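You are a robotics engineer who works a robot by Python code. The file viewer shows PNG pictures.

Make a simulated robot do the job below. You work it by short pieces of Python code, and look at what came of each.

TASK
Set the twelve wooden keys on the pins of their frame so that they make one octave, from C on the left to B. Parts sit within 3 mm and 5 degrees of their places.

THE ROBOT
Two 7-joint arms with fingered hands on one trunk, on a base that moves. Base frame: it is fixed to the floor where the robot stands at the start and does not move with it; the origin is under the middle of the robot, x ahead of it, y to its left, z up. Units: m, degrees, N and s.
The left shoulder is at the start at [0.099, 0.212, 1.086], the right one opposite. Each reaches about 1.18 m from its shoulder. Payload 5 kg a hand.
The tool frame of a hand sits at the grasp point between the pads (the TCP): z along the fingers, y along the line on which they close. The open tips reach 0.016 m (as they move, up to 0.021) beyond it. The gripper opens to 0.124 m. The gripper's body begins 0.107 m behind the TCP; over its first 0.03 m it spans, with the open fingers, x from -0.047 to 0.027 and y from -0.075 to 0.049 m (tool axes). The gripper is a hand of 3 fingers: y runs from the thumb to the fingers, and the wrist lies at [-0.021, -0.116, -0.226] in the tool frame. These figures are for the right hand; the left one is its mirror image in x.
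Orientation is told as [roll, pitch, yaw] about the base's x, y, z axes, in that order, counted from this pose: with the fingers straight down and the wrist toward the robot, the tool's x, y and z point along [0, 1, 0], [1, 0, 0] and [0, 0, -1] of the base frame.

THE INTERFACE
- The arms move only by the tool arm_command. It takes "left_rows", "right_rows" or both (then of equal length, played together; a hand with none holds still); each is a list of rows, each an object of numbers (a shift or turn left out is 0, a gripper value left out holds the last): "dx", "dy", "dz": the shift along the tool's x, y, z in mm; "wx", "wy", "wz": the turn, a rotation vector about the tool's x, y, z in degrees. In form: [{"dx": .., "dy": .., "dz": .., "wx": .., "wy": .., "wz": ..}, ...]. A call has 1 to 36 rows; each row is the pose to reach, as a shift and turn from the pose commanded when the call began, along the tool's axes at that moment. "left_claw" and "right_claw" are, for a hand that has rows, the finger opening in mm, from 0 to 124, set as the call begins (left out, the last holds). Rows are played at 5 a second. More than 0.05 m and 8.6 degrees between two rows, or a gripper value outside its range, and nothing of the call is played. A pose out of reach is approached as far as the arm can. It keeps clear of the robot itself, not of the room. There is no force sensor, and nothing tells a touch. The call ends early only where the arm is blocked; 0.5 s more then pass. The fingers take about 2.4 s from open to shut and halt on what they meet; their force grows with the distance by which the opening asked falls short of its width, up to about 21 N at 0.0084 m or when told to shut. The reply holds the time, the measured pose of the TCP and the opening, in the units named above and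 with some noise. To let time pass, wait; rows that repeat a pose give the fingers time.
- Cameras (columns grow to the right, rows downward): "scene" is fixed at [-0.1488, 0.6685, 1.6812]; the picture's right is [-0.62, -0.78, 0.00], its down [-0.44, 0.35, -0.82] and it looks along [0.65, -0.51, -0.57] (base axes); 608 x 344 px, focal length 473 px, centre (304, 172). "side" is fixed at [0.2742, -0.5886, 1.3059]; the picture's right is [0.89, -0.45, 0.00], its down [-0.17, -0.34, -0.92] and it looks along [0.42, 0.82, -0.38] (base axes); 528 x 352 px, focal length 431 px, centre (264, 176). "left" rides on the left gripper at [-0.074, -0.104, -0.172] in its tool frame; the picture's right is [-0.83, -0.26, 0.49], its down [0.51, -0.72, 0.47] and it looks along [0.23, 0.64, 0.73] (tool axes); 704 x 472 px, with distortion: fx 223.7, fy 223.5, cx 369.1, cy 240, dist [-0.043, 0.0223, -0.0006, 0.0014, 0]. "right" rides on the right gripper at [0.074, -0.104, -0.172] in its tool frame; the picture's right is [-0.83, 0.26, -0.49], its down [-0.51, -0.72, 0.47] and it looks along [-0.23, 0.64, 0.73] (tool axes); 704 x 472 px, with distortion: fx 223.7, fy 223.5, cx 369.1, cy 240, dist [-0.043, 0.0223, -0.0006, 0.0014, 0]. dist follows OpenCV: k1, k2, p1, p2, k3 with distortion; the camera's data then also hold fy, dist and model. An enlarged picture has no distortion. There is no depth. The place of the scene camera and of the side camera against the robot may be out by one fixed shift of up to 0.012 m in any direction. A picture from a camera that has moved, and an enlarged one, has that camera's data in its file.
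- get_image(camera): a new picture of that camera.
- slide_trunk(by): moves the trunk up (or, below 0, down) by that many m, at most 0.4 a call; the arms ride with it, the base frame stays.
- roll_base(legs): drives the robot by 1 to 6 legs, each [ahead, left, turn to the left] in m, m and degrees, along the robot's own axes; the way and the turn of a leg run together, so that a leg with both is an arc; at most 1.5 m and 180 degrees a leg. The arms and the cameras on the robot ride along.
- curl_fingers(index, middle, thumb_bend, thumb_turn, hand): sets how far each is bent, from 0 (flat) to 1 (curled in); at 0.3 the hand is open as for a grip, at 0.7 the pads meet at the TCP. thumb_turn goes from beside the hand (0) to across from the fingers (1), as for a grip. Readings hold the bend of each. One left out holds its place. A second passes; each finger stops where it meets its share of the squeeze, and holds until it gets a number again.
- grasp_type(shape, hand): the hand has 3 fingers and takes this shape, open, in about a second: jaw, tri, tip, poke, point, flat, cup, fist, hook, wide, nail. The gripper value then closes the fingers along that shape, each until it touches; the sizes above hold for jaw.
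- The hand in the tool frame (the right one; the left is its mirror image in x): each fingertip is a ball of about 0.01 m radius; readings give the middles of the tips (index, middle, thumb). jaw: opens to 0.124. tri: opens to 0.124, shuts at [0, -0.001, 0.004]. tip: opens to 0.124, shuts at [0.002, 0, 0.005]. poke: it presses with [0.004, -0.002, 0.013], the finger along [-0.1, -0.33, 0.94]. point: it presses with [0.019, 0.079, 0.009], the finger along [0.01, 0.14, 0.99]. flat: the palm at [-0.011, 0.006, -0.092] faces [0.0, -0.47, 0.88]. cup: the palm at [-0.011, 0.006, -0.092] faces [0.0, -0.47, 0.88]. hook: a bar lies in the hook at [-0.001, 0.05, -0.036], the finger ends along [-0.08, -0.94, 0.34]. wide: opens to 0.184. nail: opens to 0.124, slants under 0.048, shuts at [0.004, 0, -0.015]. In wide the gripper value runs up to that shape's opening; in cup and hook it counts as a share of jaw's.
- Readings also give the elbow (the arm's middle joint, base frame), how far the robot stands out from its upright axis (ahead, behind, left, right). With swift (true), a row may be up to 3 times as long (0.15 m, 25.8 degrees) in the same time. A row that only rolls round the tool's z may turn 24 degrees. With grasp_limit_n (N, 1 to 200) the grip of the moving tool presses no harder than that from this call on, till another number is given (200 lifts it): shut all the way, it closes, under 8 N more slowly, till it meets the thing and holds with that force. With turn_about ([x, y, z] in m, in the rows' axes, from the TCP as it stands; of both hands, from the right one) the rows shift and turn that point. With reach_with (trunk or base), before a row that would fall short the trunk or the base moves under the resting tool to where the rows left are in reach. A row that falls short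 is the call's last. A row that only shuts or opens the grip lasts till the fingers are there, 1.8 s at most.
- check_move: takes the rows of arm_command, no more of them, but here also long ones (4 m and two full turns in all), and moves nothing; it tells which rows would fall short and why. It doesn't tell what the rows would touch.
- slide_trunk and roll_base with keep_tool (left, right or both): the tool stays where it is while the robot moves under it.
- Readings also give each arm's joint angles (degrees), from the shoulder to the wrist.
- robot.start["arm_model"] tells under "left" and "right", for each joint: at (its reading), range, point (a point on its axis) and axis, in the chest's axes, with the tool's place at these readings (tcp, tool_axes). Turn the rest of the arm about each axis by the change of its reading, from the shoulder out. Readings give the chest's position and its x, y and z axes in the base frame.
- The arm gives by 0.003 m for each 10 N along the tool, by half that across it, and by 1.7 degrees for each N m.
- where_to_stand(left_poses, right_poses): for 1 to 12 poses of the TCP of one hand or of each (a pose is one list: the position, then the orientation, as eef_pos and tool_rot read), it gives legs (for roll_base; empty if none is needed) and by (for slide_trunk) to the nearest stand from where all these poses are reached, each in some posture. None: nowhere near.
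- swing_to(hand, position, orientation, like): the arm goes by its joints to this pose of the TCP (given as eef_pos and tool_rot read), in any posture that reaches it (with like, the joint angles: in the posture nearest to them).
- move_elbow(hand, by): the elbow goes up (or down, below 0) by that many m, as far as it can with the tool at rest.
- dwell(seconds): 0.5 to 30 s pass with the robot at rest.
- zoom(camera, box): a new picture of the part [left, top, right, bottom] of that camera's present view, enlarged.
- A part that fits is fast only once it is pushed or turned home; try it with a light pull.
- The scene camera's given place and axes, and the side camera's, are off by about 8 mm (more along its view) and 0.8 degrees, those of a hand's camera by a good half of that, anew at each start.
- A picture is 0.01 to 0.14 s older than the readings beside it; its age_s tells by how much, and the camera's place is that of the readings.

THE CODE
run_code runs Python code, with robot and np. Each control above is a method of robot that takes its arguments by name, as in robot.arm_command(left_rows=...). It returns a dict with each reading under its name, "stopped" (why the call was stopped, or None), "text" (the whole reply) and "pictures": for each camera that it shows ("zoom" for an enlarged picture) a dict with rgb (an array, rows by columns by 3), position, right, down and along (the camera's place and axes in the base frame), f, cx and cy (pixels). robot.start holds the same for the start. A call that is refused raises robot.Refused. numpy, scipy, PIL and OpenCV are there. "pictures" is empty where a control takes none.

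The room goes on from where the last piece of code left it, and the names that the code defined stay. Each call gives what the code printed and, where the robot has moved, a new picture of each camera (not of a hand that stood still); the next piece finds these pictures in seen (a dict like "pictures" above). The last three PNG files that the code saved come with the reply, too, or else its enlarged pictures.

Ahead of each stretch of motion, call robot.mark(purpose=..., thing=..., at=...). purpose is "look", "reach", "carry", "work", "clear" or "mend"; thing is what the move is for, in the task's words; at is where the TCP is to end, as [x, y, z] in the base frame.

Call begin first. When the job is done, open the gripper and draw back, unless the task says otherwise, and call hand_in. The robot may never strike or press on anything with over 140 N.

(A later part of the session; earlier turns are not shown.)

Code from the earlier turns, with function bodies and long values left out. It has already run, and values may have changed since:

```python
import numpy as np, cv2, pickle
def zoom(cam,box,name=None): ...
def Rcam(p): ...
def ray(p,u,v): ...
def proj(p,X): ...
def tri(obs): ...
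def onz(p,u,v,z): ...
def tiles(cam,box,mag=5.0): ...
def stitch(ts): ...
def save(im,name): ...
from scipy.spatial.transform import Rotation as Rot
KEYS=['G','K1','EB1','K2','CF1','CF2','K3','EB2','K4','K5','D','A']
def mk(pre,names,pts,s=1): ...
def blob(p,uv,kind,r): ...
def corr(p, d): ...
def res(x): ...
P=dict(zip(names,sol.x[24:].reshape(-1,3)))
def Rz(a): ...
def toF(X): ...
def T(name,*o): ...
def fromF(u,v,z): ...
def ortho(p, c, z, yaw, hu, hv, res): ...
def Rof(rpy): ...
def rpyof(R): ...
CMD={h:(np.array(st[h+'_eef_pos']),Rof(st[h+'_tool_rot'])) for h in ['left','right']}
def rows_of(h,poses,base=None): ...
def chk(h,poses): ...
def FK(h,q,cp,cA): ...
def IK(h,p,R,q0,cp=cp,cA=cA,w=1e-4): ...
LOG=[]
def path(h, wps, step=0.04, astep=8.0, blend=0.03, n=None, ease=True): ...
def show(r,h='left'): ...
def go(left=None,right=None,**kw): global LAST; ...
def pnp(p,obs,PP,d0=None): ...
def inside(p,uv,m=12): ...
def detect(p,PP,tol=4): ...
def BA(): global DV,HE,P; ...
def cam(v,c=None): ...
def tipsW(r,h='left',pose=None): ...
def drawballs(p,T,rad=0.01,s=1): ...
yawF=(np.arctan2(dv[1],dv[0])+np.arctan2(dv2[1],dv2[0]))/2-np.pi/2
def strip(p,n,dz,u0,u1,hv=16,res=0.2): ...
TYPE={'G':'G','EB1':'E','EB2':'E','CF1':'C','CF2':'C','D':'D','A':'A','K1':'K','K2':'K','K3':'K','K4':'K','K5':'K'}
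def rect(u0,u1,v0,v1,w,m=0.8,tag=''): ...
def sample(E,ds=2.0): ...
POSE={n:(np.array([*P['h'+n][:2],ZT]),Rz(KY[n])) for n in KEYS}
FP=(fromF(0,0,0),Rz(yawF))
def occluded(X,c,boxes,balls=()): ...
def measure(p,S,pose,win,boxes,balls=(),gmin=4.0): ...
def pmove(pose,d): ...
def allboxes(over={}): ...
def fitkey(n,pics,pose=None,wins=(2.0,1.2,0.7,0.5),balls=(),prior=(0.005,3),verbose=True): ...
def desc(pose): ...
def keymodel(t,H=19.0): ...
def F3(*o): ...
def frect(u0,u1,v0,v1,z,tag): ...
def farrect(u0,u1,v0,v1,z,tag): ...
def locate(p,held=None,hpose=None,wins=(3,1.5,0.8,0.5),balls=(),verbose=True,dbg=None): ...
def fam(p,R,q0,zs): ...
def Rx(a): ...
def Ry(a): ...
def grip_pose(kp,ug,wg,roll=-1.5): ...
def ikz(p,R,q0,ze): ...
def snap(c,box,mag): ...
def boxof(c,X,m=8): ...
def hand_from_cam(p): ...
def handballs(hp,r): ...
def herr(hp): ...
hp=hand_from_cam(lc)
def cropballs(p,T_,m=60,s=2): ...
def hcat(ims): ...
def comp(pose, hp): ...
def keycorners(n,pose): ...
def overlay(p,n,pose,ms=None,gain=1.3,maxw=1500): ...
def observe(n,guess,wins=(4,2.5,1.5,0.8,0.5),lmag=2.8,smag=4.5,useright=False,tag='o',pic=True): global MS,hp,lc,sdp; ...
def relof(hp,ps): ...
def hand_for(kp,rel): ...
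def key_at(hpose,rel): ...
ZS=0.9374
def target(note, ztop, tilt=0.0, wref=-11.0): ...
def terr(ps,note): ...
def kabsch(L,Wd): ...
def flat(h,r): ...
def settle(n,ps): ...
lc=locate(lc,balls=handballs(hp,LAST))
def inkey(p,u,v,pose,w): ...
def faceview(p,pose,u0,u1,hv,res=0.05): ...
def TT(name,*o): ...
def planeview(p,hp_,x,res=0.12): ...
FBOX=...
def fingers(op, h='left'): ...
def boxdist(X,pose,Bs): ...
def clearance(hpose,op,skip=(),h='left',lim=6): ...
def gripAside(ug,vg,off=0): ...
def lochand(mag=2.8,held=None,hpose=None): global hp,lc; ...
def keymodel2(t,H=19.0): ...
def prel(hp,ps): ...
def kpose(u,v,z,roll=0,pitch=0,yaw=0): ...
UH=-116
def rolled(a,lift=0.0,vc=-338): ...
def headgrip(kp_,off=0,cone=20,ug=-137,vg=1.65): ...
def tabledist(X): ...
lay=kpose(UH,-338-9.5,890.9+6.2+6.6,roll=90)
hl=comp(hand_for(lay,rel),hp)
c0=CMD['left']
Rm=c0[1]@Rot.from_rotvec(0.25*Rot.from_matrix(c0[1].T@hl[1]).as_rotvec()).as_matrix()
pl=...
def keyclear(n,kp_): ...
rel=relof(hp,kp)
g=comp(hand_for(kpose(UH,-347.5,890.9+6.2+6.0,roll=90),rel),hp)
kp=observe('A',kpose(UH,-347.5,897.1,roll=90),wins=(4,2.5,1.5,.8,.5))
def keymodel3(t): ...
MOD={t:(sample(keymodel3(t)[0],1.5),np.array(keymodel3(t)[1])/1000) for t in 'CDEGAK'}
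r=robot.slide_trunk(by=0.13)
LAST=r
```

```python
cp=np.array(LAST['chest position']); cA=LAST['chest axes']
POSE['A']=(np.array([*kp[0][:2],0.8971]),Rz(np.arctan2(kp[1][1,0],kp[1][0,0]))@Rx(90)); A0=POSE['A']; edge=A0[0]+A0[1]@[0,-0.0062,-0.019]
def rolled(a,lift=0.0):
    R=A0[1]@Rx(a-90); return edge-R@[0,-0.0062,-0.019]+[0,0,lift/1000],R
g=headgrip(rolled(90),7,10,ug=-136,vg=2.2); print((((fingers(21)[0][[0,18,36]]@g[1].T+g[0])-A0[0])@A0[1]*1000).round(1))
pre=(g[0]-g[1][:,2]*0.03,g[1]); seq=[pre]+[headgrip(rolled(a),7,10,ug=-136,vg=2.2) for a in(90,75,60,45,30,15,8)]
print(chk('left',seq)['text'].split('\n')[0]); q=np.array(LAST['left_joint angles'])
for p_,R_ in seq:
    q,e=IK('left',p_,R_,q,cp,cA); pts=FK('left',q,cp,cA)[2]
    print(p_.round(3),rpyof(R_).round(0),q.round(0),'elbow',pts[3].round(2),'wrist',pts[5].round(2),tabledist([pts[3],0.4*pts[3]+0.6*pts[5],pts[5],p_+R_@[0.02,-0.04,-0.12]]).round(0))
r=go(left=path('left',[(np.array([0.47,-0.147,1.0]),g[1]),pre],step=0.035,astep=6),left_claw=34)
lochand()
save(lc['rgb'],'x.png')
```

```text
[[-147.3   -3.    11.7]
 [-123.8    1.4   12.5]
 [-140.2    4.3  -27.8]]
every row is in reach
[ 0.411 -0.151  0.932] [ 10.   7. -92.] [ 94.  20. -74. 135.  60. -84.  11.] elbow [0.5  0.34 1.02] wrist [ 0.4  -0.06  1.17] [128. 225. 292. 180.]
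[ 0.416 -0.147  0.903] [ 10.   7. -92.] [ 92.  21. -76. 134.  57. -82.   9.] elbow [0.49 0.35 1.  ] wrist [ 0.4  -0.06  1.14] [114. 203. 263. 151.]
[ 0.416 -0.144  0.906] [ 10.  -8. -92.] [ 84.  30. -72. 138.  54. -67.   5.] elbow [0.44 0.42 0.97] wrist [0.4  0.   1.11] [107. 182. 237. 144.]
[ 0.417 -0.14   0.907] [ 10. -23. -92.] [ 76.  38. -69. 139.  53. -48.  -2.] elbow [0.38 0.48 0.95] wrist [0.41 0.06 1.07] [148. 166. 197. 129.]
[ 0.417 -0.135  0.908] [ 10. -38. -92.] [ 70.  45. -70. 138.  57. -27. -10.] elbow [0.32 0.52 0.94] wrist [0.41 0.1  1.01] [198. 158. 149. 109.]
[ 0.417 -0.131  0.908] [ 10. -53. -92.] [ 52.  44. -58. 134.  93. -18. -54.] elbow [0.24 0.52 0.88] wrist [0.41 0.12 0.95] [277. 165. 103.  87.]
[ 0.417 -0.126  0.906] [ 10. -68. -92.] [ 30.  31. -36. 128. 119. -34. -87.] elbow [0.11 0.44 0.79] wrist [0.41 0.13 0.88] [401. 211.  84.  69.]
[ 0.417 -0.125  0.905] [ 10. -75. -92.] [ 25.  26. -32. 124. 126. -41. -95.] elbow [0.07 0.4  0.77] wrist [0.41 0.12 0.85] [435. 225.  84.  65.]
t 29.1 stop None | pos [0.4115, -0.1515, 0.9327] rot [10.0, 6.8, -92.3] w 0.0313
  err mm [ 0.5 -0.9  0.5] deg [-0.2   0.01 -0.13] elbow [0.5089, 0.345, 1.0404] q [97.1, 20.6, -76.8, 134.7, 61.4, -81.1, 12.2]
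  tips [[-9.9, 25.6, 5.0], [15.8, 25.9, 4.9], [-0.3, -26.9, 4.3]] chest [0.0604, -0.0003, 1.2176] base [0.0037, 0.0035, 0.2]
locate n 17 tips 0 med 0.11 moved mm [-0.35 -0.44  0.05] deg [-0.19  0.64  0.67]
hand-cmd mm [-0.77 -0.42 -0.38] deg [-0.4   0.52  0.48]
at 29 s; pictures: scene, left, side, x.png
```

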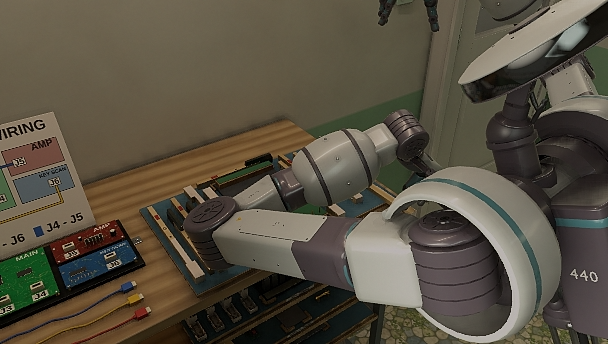

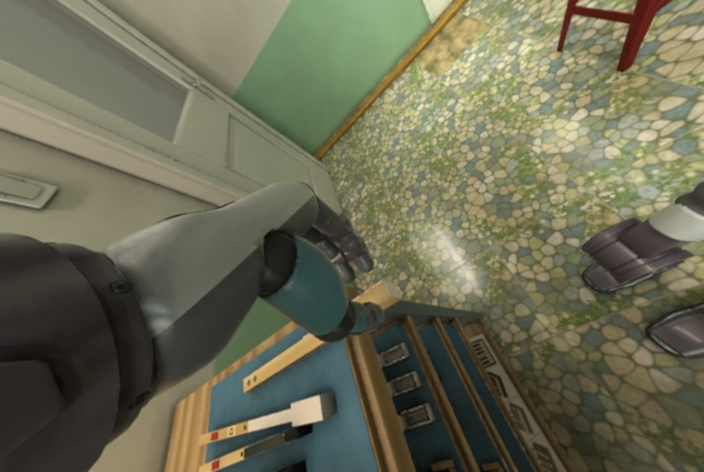

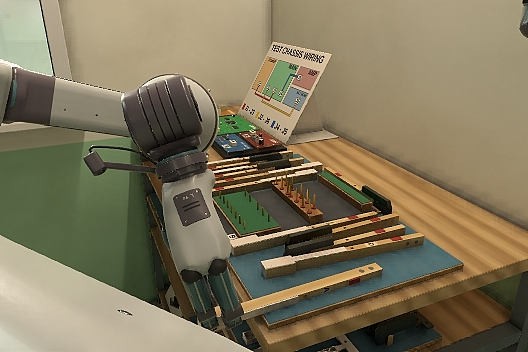

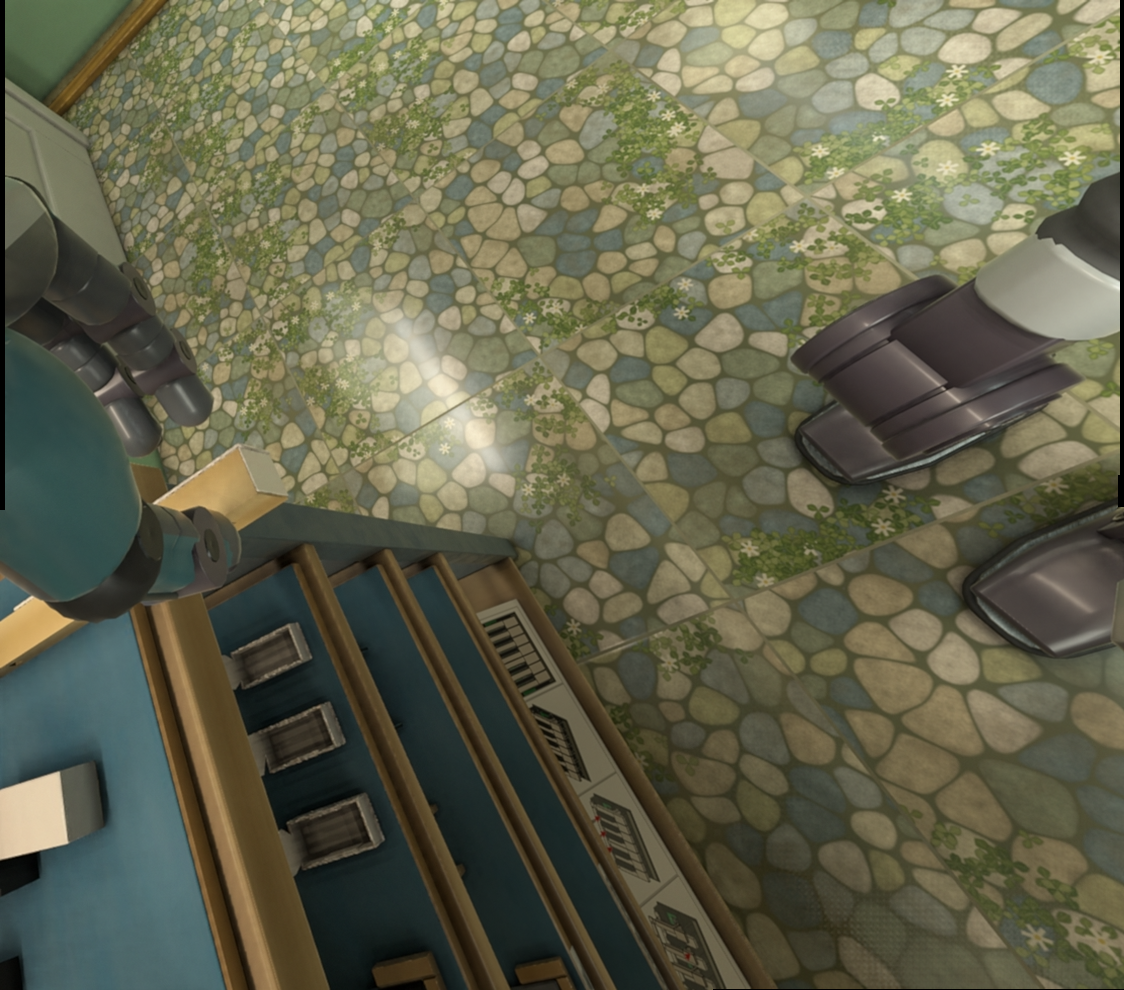

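```python
go(left=path('left',[g],step=0.015))
r=go(left=[g],left_claw=0)
HG=lambda a,lift: headgrip(rolled(a,lift),7,10,ug=-136,vg=2.2)
r=go(left=[HG(a,l) for a,l in((88,0.5),(83,1),(77,1),(71,1),(65,1),(59,1),(54,1),(52,1))])
def sidefit(n,guess,wins=(5,3,1.5,.8,.5),extra=[]):
    global sdp
    sdp=snap('side',boxof('side',keycorners(n,guess),8),4.5)
    ps,ms,es=fitkey(n,[sdp]+extra,pose=guess,wins=wins,balls=handballs(CMD['left'],LAST)); print('  KEY',desc(ps)); save(overlay(sdp,n,ps,ms[0]),'o_s.png'); return ps
kp=sidefit('A',rolled(52,1))
```

```text
t 30.3 stop None | pos [0.4181, -0.1476, 0.9031] rot [9.9, 6.8, -92.3] w 0.0313
  err mm [ 1.8 -0.4  0.2] deg [-0.2   0.11 -0.12] elbow [0.4975, 0.358, 1.0214] q [94.7, 22.0, -78.7, 133.9, 58.6, -79.1, 10.2]
  tips [[-9.9, 25.6, 5.0], [15.8, 25.9, 4.9], [-0.3, -26.9, 4.3]] chest [0.0604, -0.0004, 1.2176] base [0.0037, 0.0035, 0.2]
t 31.6 stop None | pos [0.418, -0.1477, 0.9034] rot [10.0, 6.9, -92.4] w 0.0169
  err mm [ 1.7 -0.5  0.5] deg [-0.1   0.   -0.23] elbow [0.4975, 0.358, 1.0214] q [94.8, 22.0, -78.7, 133.9, 58.5, -79.1, 10.2]
  tips [[-9.5, 18.6, 5.1], [16.4, 17.6, 5.1], [0.5, -17.9, 2.5]] chest [0.0604, -0.0004, 1.2175] base [0.0037, 0.0035, 0.2]
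t 33.7 stop None | pos [0.4165, -0.1363, 0.9101] rot [9.8, -30.9, -92.0] w 0.0169
  err mm [-0.2  0.9  1.1] deg [0.11 0.17 0.07] elbow [0.3516, 0.5126, 0.9507] q [74.5, 42.4, -71.1, 138.9, 53.2, -35.9, -3.7]
  tips [[-9.5, 18.6, 5.1], [16.4, 17.6, 5.1], [0.5, -17.9, 2.5]] chest [0.0606, 0.0001, 1.2194] base [0.0037, 0.0035, 0.2]
A n/med px [(223, 0.3)]
  KEY hole uvz [-160.44 -418.2   976.49] roll 53.58 pitch 8.86 yaw 10.12
at 34 s; pictures: scene, left, side, o_s.png
```

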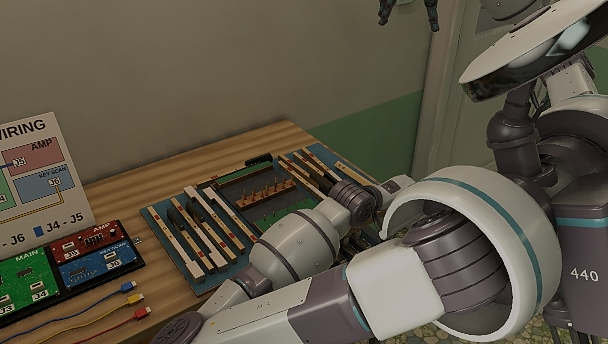

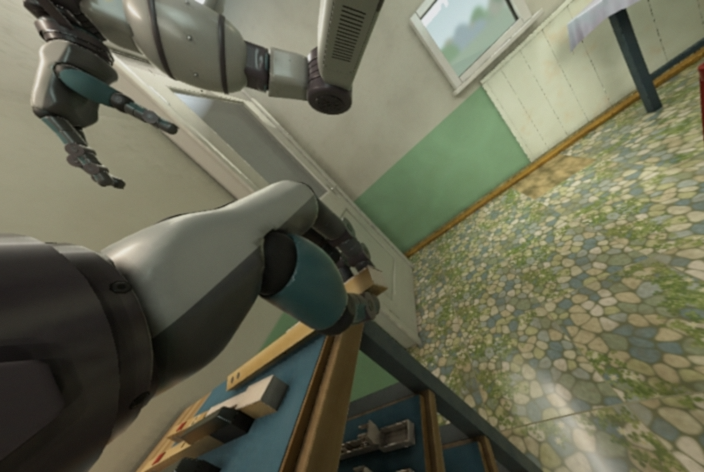

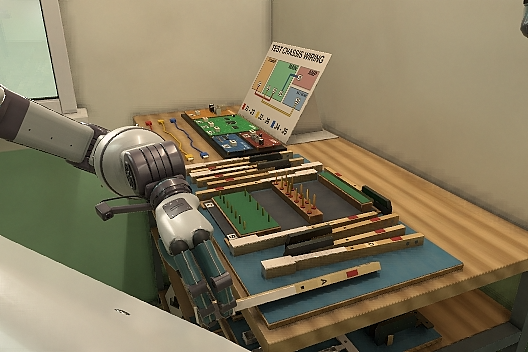

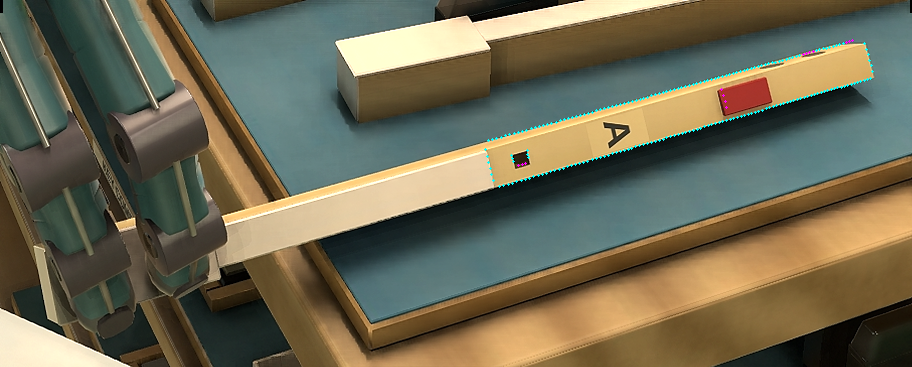

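```python
r=go(left=[HG(a,l) for a,l in((49,1),(43,1),(37,1),(31,0.8),(25,0.6),(19,0.5),(14,0.3),(12,0.3))])
rc=locate(snap('right',[0,130,330,380],3.5),held='A',hpose=rolled(12),wins=(4,2,1,.6,.5))
kp=sidefit('A',rolled(12,0.5),extra=[rc])
```

```text
t 35.7 stop None | pos [0.4173, -0.1256, 0.9059] rot [9.8, -71.1, -92.1] w 0.0169
  err mm [0.2 0.  0.1] deg [-0.1   0.07 -0.12] elbow [0.3593, 0.5457, 1.0051] q [84.6, 48.1, -102.6, 126.0, 51.6, 33.4, -7.8]
  tips [[-9.5, 18.6, 5.1], [16.4, 17.6, 5.1], [0.0, -17.2, 3.2]] chest [0.0606, 0.0002, 1.2195] base [0.0037, 0.0035, 0.2]
locate n 3675 tips 23 med 0.19 moved mm [ 0.09 -0.48  0.39] deg [0.04 0.08 0.07]
A n/med px [(534, 0.05), (248, 0.3)]
  KEY hole uvz [-116.93 -326.21  911.27] roll 17.25 pitch 0.21 yaw 0.72
at 36 s; pictures: scene, left, side, o_s.png
```

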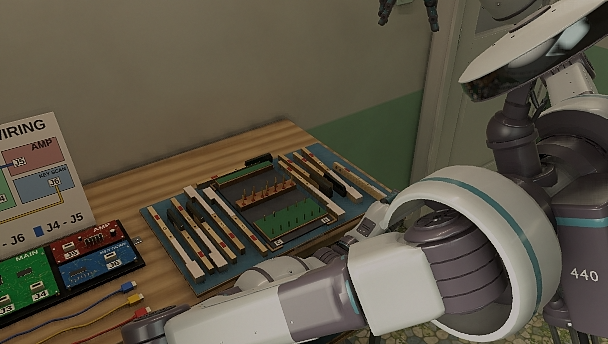

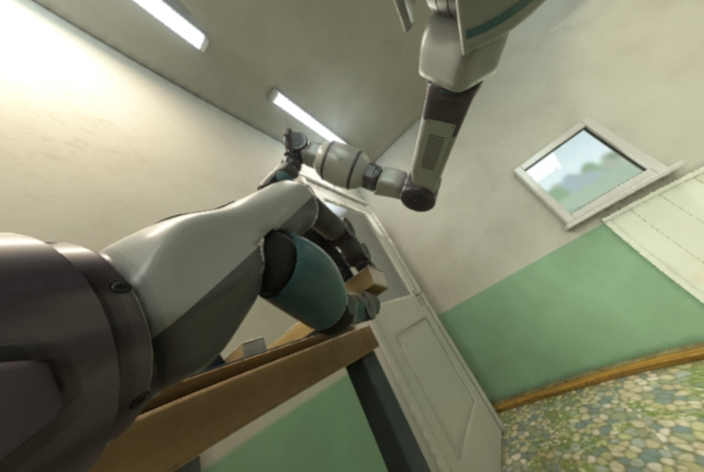

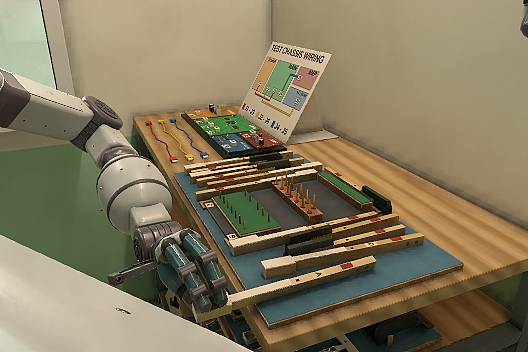

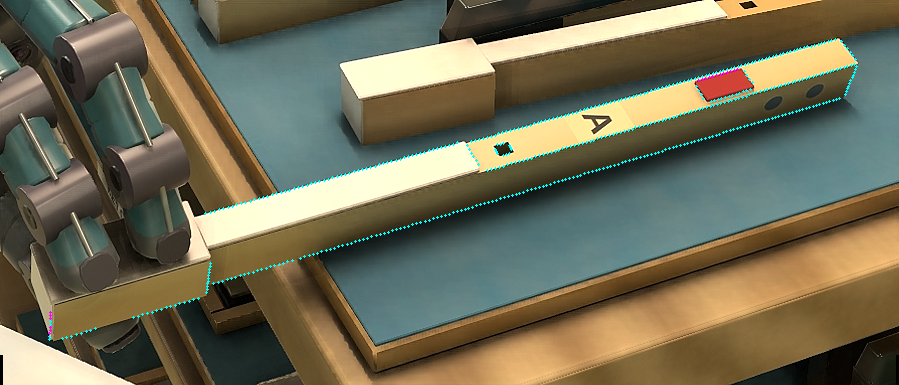

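```python
c0=CMD['left']; r=go(left=[c0],left_claw=44)
back=(c0[0]+Rz(yawF)@[-0.01,0.045,0.0],c0[1]); r=go(left=path('left',[back],step=0.018))
rc=locate(snap('right',[0,130,330,380],3.5),held='A',hpose=rolled(0),wins=(4,2,1,.6,.5))
kp=sidefit('A',kpose(-116.9,-320.6,909.9,yaw=0.7),extra=[rc]); POSE['A']=settle('A',kp)
for n in ['D','K5','K4','EB2']:
    ps,_,_=fitkey(n,[snap('side',boxof('side',keycorners(n,POSE[n]),6),4),rc],wins=(1.5,.8,.5)); print('  ',desc(ps)); POSE[n]=settle(n,ps)
```

```text
t 37.3 stop None | pos [0.4174, -0.1255, 0.9059] rot [10.0, -71.1, -92.1] w 0.0438
  err mm [0.3 0.1 0.1] deg [-0.1   0.    0.07] elbow [0.3593, 0.5457, 1.0051] q [84.5, 48.1, -102.6, 126.0, 51.6, 33.3, -7.9]
  tips [[-8.6, 31.7, 5.5], [16.3, 31.6, 5.3], [0.1, -32.6, 2.8]] chest [0.0604, 0.0004, 1.2195] base [0.0037, 0.0035, 0.2]
t 38.4 stop None | pos [0.4112, -0.079, 0.9065] rot [10.1, -71.1, -92.3] w 0.0442
  err mm [1.4 1.1 0.7] deg [-0.1  -0.03 -0.04] elbow [0.3335, 0.5795, 1.0362] q [86.4, 53.8, -105.9, 127.4, 47.0, 37.2, -3.7]
  tips [[-8.6, 31.7, 5.5], [16.3, 31.6, 5.3], [0.1, -32.6, 2.8]] chest [0.0594, 0.0014, 1.2208] base [0.0037, 0.0035, 0.2]
locate n 3687 tips 23 med 0.19 moved mm [ 0.12 -0.42  0.37] deg [0.04 0.08 0.07]
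A n/med px [(573, 0.06), (589, 0.11)]
  KEY hole uvz [-116.9  -320.08  909.56] roll 0.14 pitch -0.05 yaw 0.69
D n/med px [(557, 0.07), (573, 0.13)]
   hole uvz [  10.43 -282.36  909.61] roll -0.08 pitch -0.04 yaw -5.04
K5 n/med px [(262, 0.05), (395, 0.17)]
   hole uvz [  18.13 -256.29  909.82] roll -0.09 pitch -0.03 yaw -0.33
K4 n/med px [(336, 0.06), (434, 0.16)]
   hole uvz [  37.38 -219.18  909.82] roll -0.11 pitch -0.04 yaw 1.83
EB2 n/med px [(393, 0.07), (517, 0.2)]
   hole uvz [ -14.6  -192.83  909.81] roll 0.08 pitch -0.04 yaw -0.03
at 38 s; pictures: scene, left, side, o_s.png
```

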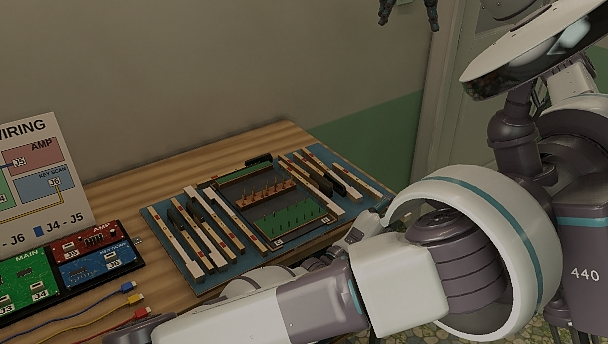

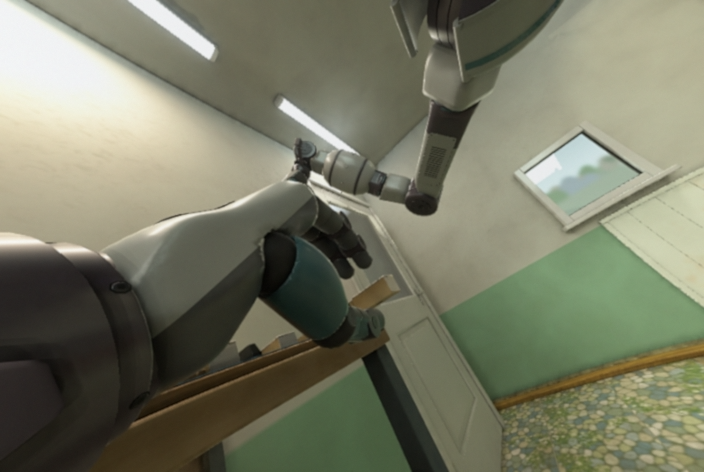

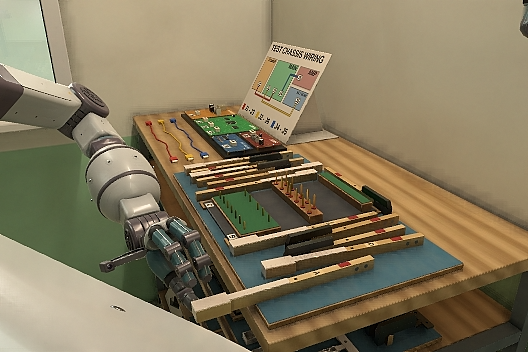

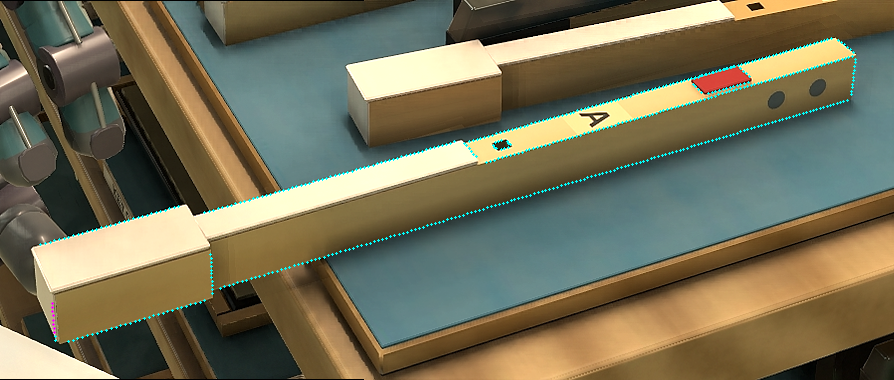

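```python
cp=np.array(LAST['chest position']); cA=LAST['chest axes']; qn=np.array(LAST['left_joint angles'])
gp,gR=grip_pose(POSE['A'],43,-7,roll=-2); print(gp,clearance((gp,gR),24),clearance((gp,gR),20))
tgt=gp+[0,0,0.045]
qt=ikz(tgt,gR,np.array([110,29,-85,114,95,-60,-10.]),1.17); print(qt.round(0))
for t in np.linspace(0,1,11):
    a,B,pts=FK('left',qn+(qt-qn)*t,cp,cA); cl=clearance((a,B),44,lim=999); m=min(cl,key=lambda k:min(cl[k]) if k!='mat' else 999)
    print(a.round(3),rpyof(B).round(0),pts[3].round(2),tabledist([pts[3],0.4*pts[3]+0.6*pts[5],pts[5],a+B@[0.02,-0.04,-0.12],a]).round(0),m,min(cl[m]))
```

```text
[ 0.599  -0.1342  0.9073] {'D': [50.1, 49.1, -1.0], 'A': [6.1, 6.3, 4.0], 'mat': [-0.7, -0.4, -1.2]} {'D': [48.2, 47.1, 0.1], 'A': [4.1, 4.3, 2.0], 'mat': [-0.8, -0.5, -1.2]}
[114.  29. -88. 109.  96. -53. -17.]
[ 0.409 -0.078  0.905] [ 10. -71. -92.] [0.33 0.58 1.03] [235. 138.  94.  77.  73.] A 16.7
[ 0.45  -0.097  0.889] [ 10. -64. -90.] [0.35 0.56 1.04] [221. 116.  60.  41.  30.] A -7.6
[ 0.486 -0.112  0.878] [  9. -56. -89.] [0.38 0.55 1.05] [211. 103.  33.  21.   0.] A -13.8
[ 0.519 -0.124  0.87 ] [  9. -49. -88.] [0.4  0.54 1.06] [204. 102.  41.  29.   0.] A -7.0
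[ 0.548 -0.132  0.868] [  8. -42. -87.] [0.42 0.52 1.07] [203. 114.  69.  41.   0.] A 0.6
[ 0.571 -0.138  0.87 ] [  8. -35. -86.] [0.44 0.5  1.08] [206. 136.  99.  56.   0.] D 0.3
[ 0.588 -0.142  0.877] [  7. -28. -86.] [0.45 0.49 1.1 ] [214. 161. 132.  75.   0.] K5 -12.2
[ 0.599 -0.143  0.889] [  5. -21. -87.] [0.47 0.47 1.11] [226. 189. 167.  96.   0.] D -15.7
[ 0.604 -0.142  0.905] [  4. -15. -88.] [0.48 0.45 1.13] [241. 218. 204. 121.  14.] D -9.6
[ 0.604 -0.139  0.926] [  2.  -8. -90.] [0.5  0.43 1.15] [259. 249. 243. 149.  35.] D 2.9
[ 0.599 -0.134  0.952] [  0.  -2. -93.] [0.51 0.42 1.17] [279. 281. 283. 180.  61.] D 23.2
at 38 s; pictures: none, as the robot has not moved
```

```python
c0=CMD['left']; Rm=c0[1]@Rot.from_rotvec(0.62*Rot.from_matrix(c0[1].T@gR).as_rotvec()).as_matrix()
pl=path('left',[(np.array([0.415,-0.075,0.96]),c0[1]@Rot.from_rotvec(0.25*Rot.from_matrix(c0[1].T@gR).as_rotvec()).as_matrix()),(np.array([0.48,-0.10,1.01]),Rm)],step=0.03,astep=7)
def minclear(p_,op,skip=()):
    cl=clearance(p_,op,skip=skip,lim=999); cl.pop('mat'); m=min(cl,key=lambda k:min(cl[k])); return m,min(cl[m])
print([minclear(p_,44) for p_ in pl],chk('left',pl)['text'].split('\n')[0])
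robot.mark(purpose='reach',thing='wooden key A',at=gp.round(4).tolist())
r=go(left=pl,left_claw=23)
cp=np.array(LAST['chest position']); cA=LAST['chest axes']; qn=np.array(LAST['left_joint angles'])
gp,gR=grip_pose(POSE['A'],43,-6,roll=-2); gp=gp+POSE['A'][1]@[0,-0.001,0]; print(clearance((gp,gR),23)); tgt=gp+[0,0,0.04]
qt=ikz(tgt,gR,np.array([110,29,-85,114,95,-60,-10.]),1.19); print(qt.round(0))
for t in np.linspace(0,1,8):
    a,B,pts=FK('left',qn+(qt-qn)*t,cp,cA); print(a.round(3),rpyof(B).round(0),pts[3].round(2),minclear((a,B),23))
```

```text
[('A', 20.9), ('A', 31.8), ('A', 37.8), ('A', 44.4), ('A', 50.0), ('A', 57.1), ('A', 67.3), ('A', 76.3), ('D', 80.1)] every row is in reach
t 40.9 stop None | pos [0.4792, -0.099, 1.0091] rot [3.0, -28.3, -90.8] w 0.0237
  err mm [-0.8  1.  -0.9] deg [-0.11  0.02  0.03] elbow [0.4328, 0.5003, 1.3563] q [145.0, 40.2, -127.2, 133.5, 65.8, 3.1, 21.8]
  tips [[-8.0, 20.7, 5.7], [16.1, 20.7, 5.2], [-0.5, -21.3, 2.7]] chest [0.0605, 0.0005, 1.2195] base [0.0037, 0.0035, 0.2]
{'D': [50.6, 49.6, 0.7], 'A': [6.6, 6.8, 2.5], 'mat': [0.3, 0.6, -0.2]}
[117.  29. -92. 109.  98. -50. -17.]
[ 0.48  -0.099  1.009] [  3. -28. -91.] [0.43 0.5  1.36] ('A', 78.6)
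[ 0.515 -0.11   0.995] [  6. -24. -90.] [0.45 0.49 1.34] ('D', 58.4)
[ 0.544 -0.118  0.983] [  7. -20. -89.] [0.46 0.48 1.32] ('D', 47.0)
[ 0.567 -0.125  0.972] [  8. -16. -88.] [0.48 0.46 1.29] ('D', 38.5)
[ 0.584 -0.13   0.963] [  8. -12. -88.] [0.49 0.45 1.27] ('D', 32.1)
[ 0.594 -0.133  0.956] [  6.  -8. -88.] [0.5  0.44 1.24] ('D', 29.1)
[ 0.599 -0.135  0.951] [  3.  -4. -90.] [0.51 0.43 1.22] ('D', 25.9)
[ 0.599 -0.135  0.948] [  0.  -2. -93.] [0.51 0.42 1.19] ('D', 24.2)
at 41 s; pictures: scene, left, side
```

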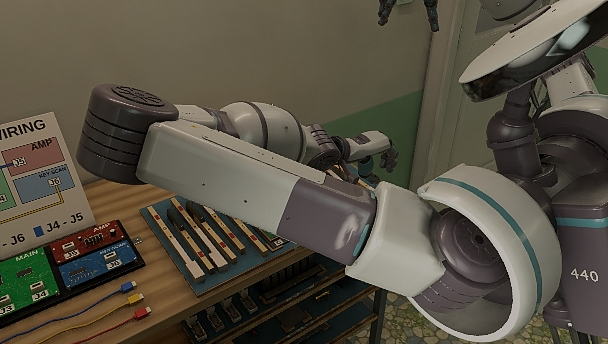

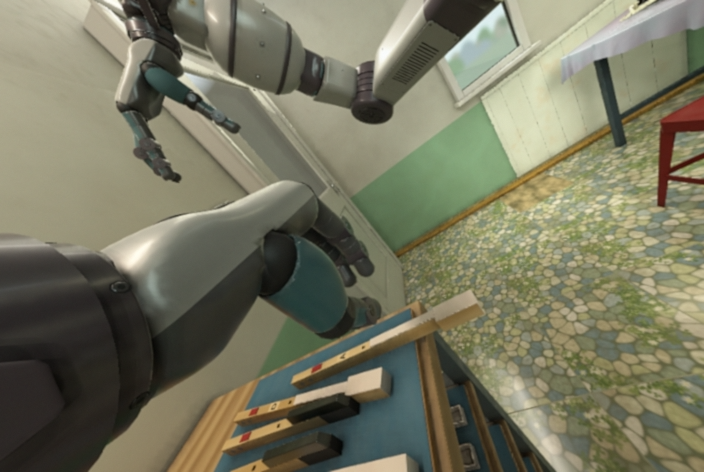

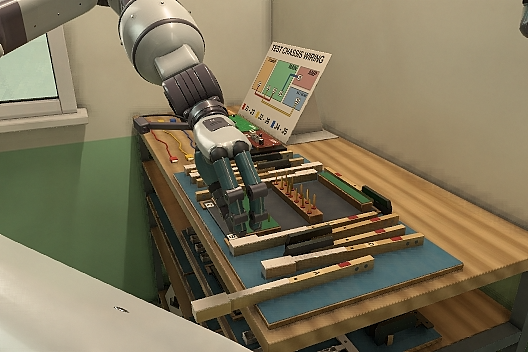

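```python
def swing(p,R,q):
    global LAST
    r=robot.swing_to(hand='left',position=[float(x) for x in p],orientation=rpyof(R).tolist(),like=[float(x) for x in q])
    CMD['left']=(np.array(p),R); LAST=r; LOG.append(({k:v for k,v in r.items() if k!='pictures'},dict(CMD))); show(r); return r
qt=ikz(tgt,gR,qt,1.21); r=swing(tgt,gR,qt)
def blank(): save(np.zeros((8,8,3),np.uint8),'x.png')
lochand(); blank()
print(((tipsW(LAST,pose=(hp[0]-[0,0,0.04],hp[1]))-POSE['A'][0])@POSE['A'][1]*1000).round(1))
```

```text
t 43.1 stop None | pos [0.5997, -0.1343, 0.9476] rot [0.2, -1.9, -92.8] w 0.0237
  err mm [ 0.7  0.9 -0.7] deg [ 0.09 -0.2  -0.15] elbow [0.5101, 0.4142, 1.1886] q [116.7, 29.4, -92.2, 108.9, 97.4, -49.6, -17.2]
  tips [[-8.0, 20.7, 5.7], [16.1, 20.7, 5.2], [-0.5, -21.3, 2.7]] chest [0.0593, 0.0007, 1.2216] base [0.0037, 0.0035, 0.2]
locate n 950 tips 0 med 0.27 moved mm [ 1.09  0.67 -0.03] deg [0.01 0.13 0.07]
hand-cmd mm [ 1.07  0.35 -1.01] deg [-0.04 -0.08 -0.15]
[[ 36.  -22.8  -7.5]
 [ 60.1 -22.9  -7. ]
 [ 43.6  19.2  -6. ]]
at 43 s; pictures: scene, left, side, x.png
```

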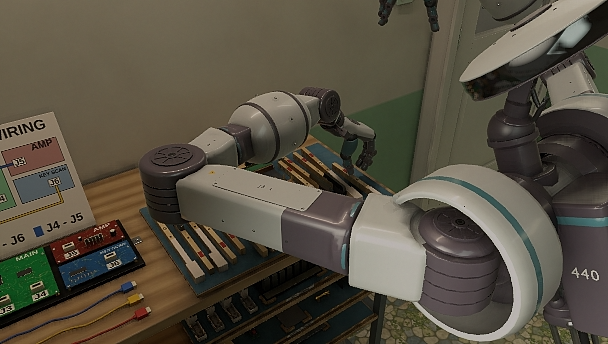

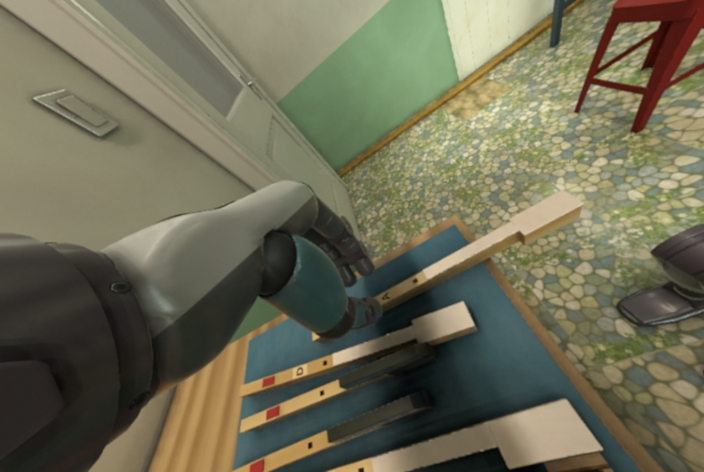

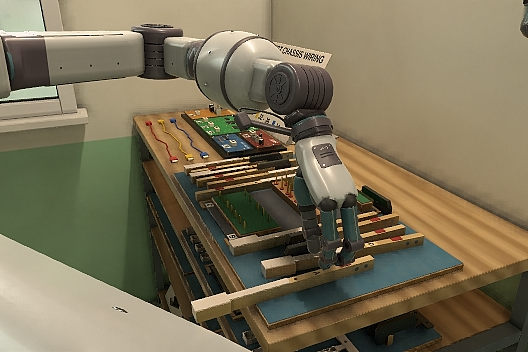

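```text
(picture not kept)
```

```python
def compxy(pose,hp,k=1.0):
    p,R=comp(pose,hp); p=pose[0]+(p-pose[0])*[k,k,0]; return p,R
g=compxy((gp,gR),hp)
go(left=path('left',[g],step=0.018))
r=go(left=[g],left_claw=0)
kp=observe('A',POSE['A'],pic=False); rel=relof(hp,kp)
robot.mark(purpose='carry',thing='wooden key A',at=hand_for(target('A',ZS),rel)[0].round(4).tolist())
r=go(left=path('left',[(g[0]+[0,0,0.008],g[1])],n=3))
kp=observe('A',key_at(CMD['left'],rel),wins=(6,4,2.5,1.5,.8,.5))
```

```text
t 44.2 stop None | pos [0.5987, -0.1355, 0.9092] rot [0.2, -1.9, -92.8] w 0.0237
  err mm [0.8 0.  0.9] deg [ 0.05 -0.28 -0.3 ] elbow [0.508, 0.4147, 1.1673] q [113.7, 29.1, -93.5, 108.4, 94.2, -47.9, -17.6]
  tips [[-8.0, 20.7, 5.7], [16.1, 20.7, 5.2], [-0.5, -21.3, 2.7]] chest [0.0592, 0.0009, 1.2216] base [0.0037, 0.0035, 0.2]
t 45.5 stop None | pos [0.5987, -0.1351, 0.9095] rot [0.2, -1.8, -92.7] w 0.0064
  err mm [0.8 0.4 1.2] deg [ 0.15 -0.29 -0.2 ] elbow [0.5095, 0.4134, 1.1716] q [113.8, 29.1, -93.5, 108.4, 94.3, -48.1, -17.6]
  tips [[-8.6, 12.4, 5.2], [16.3, 12.7, 4.9], [0.0, -17.0, 4.4]] chest [0.0591, 0.0009, 1.2215] base [0.0037, 0.0035, 0.2]
locate n 272 tips 0 med 0.19 moved mm [ 0.64 -0.18 -0.98] deg [ 0.34  0.16 -0.06]
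hand-cmd mm [0.75 0.33 0.  ] deg [ 0.36 -0.21 -0.39]
A n/med px [(327, 0.12), (382, 0.07)]
  KEY hole uvz [-116.65 -319.11  909.38] roll -0.01 pitch -0.06 yaw 1.29
  in hand [-42.43  -3.13  -1.2 ] [1.59 0.07 0.83]
  tips in key [[33.6, -16.2, -5.9], [58.5, -16.8, -5.6], [42.6, 13.1, -5.9]]
t 46.5 stop None | pos [0.5984, -0.1347, 0.9156] rot [0.2, -1.9, -92.7] w 0.006
  err mm [ 0.5  0.8 -0.7] deg [ 0.05 -0.28 -0.2 ] elbow [0.5124, 0.4138, 1.1702] q [114.1, 29.2, -93.0, 108.6, 94.6, -48.4, -17.4]
  tips [[-7.8, 12.6, 5.2], [14.6, 11.1, 5.4], [-0.4, -14.6, 4.6]] chest [0.0593, 0.0009, 1.2215] base [0.0037, 0.0035, 0.2]
locate n 354 tips 0 med 0.21 moved mm [ 1.16  0.15 -0.75] deg [ 0.03 -0.04 -0.1 ]
hand-cmd mm [ 0.94 -0.04 -1.07] deg [ 0.11 -0.33 -0.34]
A n/med px [(316, 0.18), (385, 0.1)]
  KEY hole uvz [-117.   -322.5   916.39] roll 0.52 pitch -0.29 yaw 3.66
  in hand [-43.19  -0.17  -1.38] [ 2.33 -0.2   3.17]
  tips in key [[34.6, -15.0, -6.1], [57.1, -14.7, -6.4], [43.5, 11.8, -6.6]]
at 46 s; pictures: scene, left, side, o_l.png, o_s.png
```

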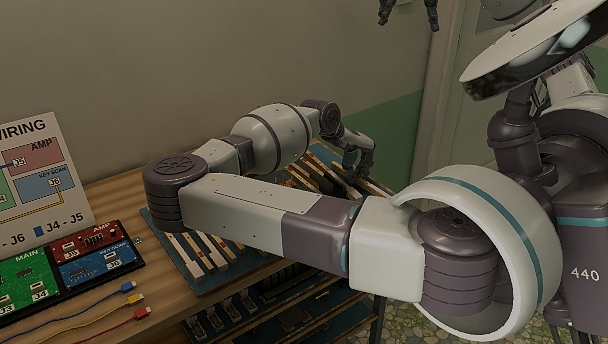

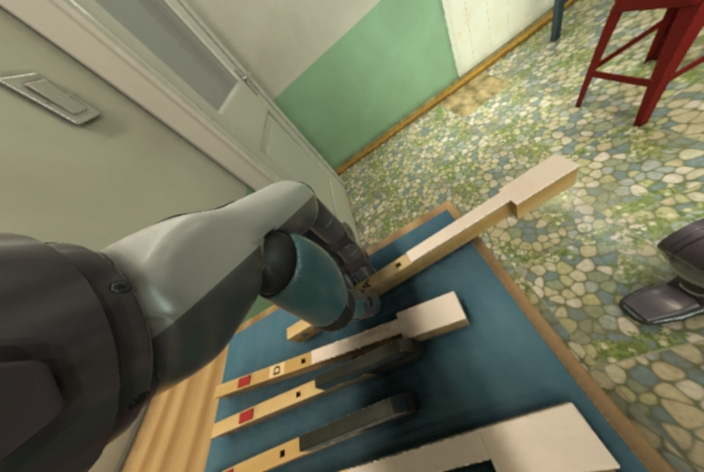

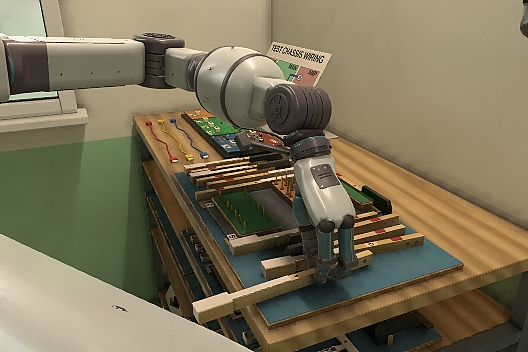

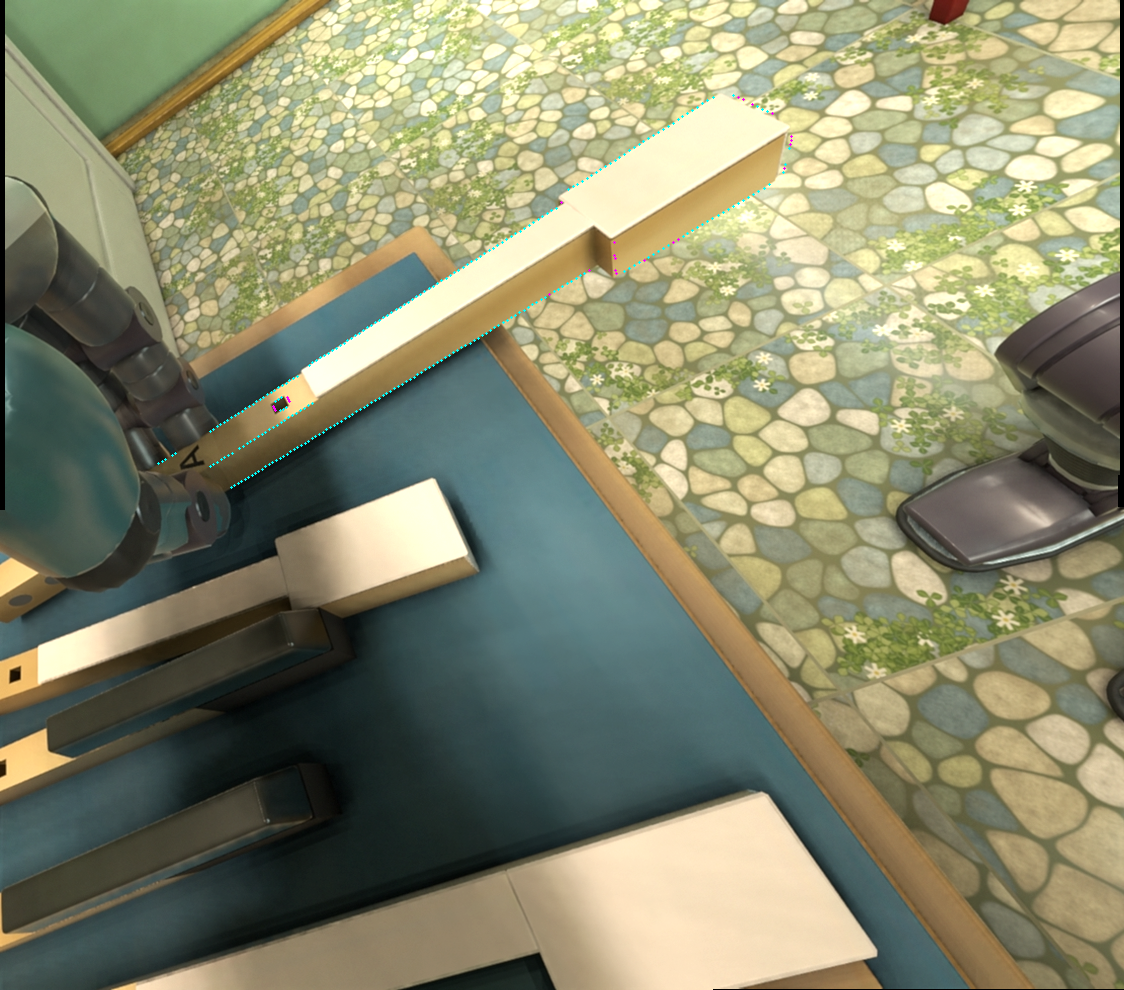

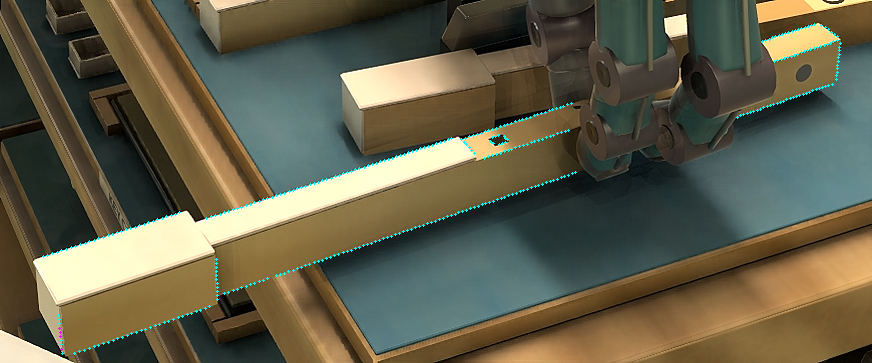

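```python
r=robot.dwell(seconds=1.0); LAST=r; show(r); print(r['left_bend'])
kp=observe('A',kp,wins=(8,5,3,1.5,.8,.5))
```

```text
t 47.5 stop None | pos [0.5985, -0.1348, 0.9156] rot [0.2, -2.0, -92.8] w 0.006
  err mm [ 0.6  0.7 -0.7] deg [-0.05 -0.28 -0.3 ] elbow [0.5124, 0.4138, 1.1702] q [114.1, 29.2, -93.0, 108.6, 94.6, -48.4, -17.4]
  tips [[-7.8, 12.6, 5.2], [14.6, 11.1, 5.4], [-0.4, -14.6, 4.6]] chest [0.0594, 0.0008, 1.2215] base [0.0037, 0.0035, 0.2]
[0.69, 0.69, 0.67, 1.0]
locate n 352 tips 0 med 0.2 moved mm [ 0.94  0.14 -0.74] deg [ 0.05 -0.06 -0.09]
hand-cmd mm [ 1.02 -0.14 -1.02] deg [ 0.11 -0.36 -0.33]
A n/med px [(315, 0.18), (386, 0.1)]
  KEY hole uvz [-116.73 -322.54  916.43] roll 0.45 pitch -0.31 yaw 3.65
  in hand [-42.88  -0.2   -1.38] [ 2.26 -0.15  3.14]
  tips in key [[34.3, -15.0, -6.1], [56.8, -14.7, -6.4], [43.2, 11.8, -6.6]]
at 47 s; pictures: scene, side, o_l.png, o_s.png
```

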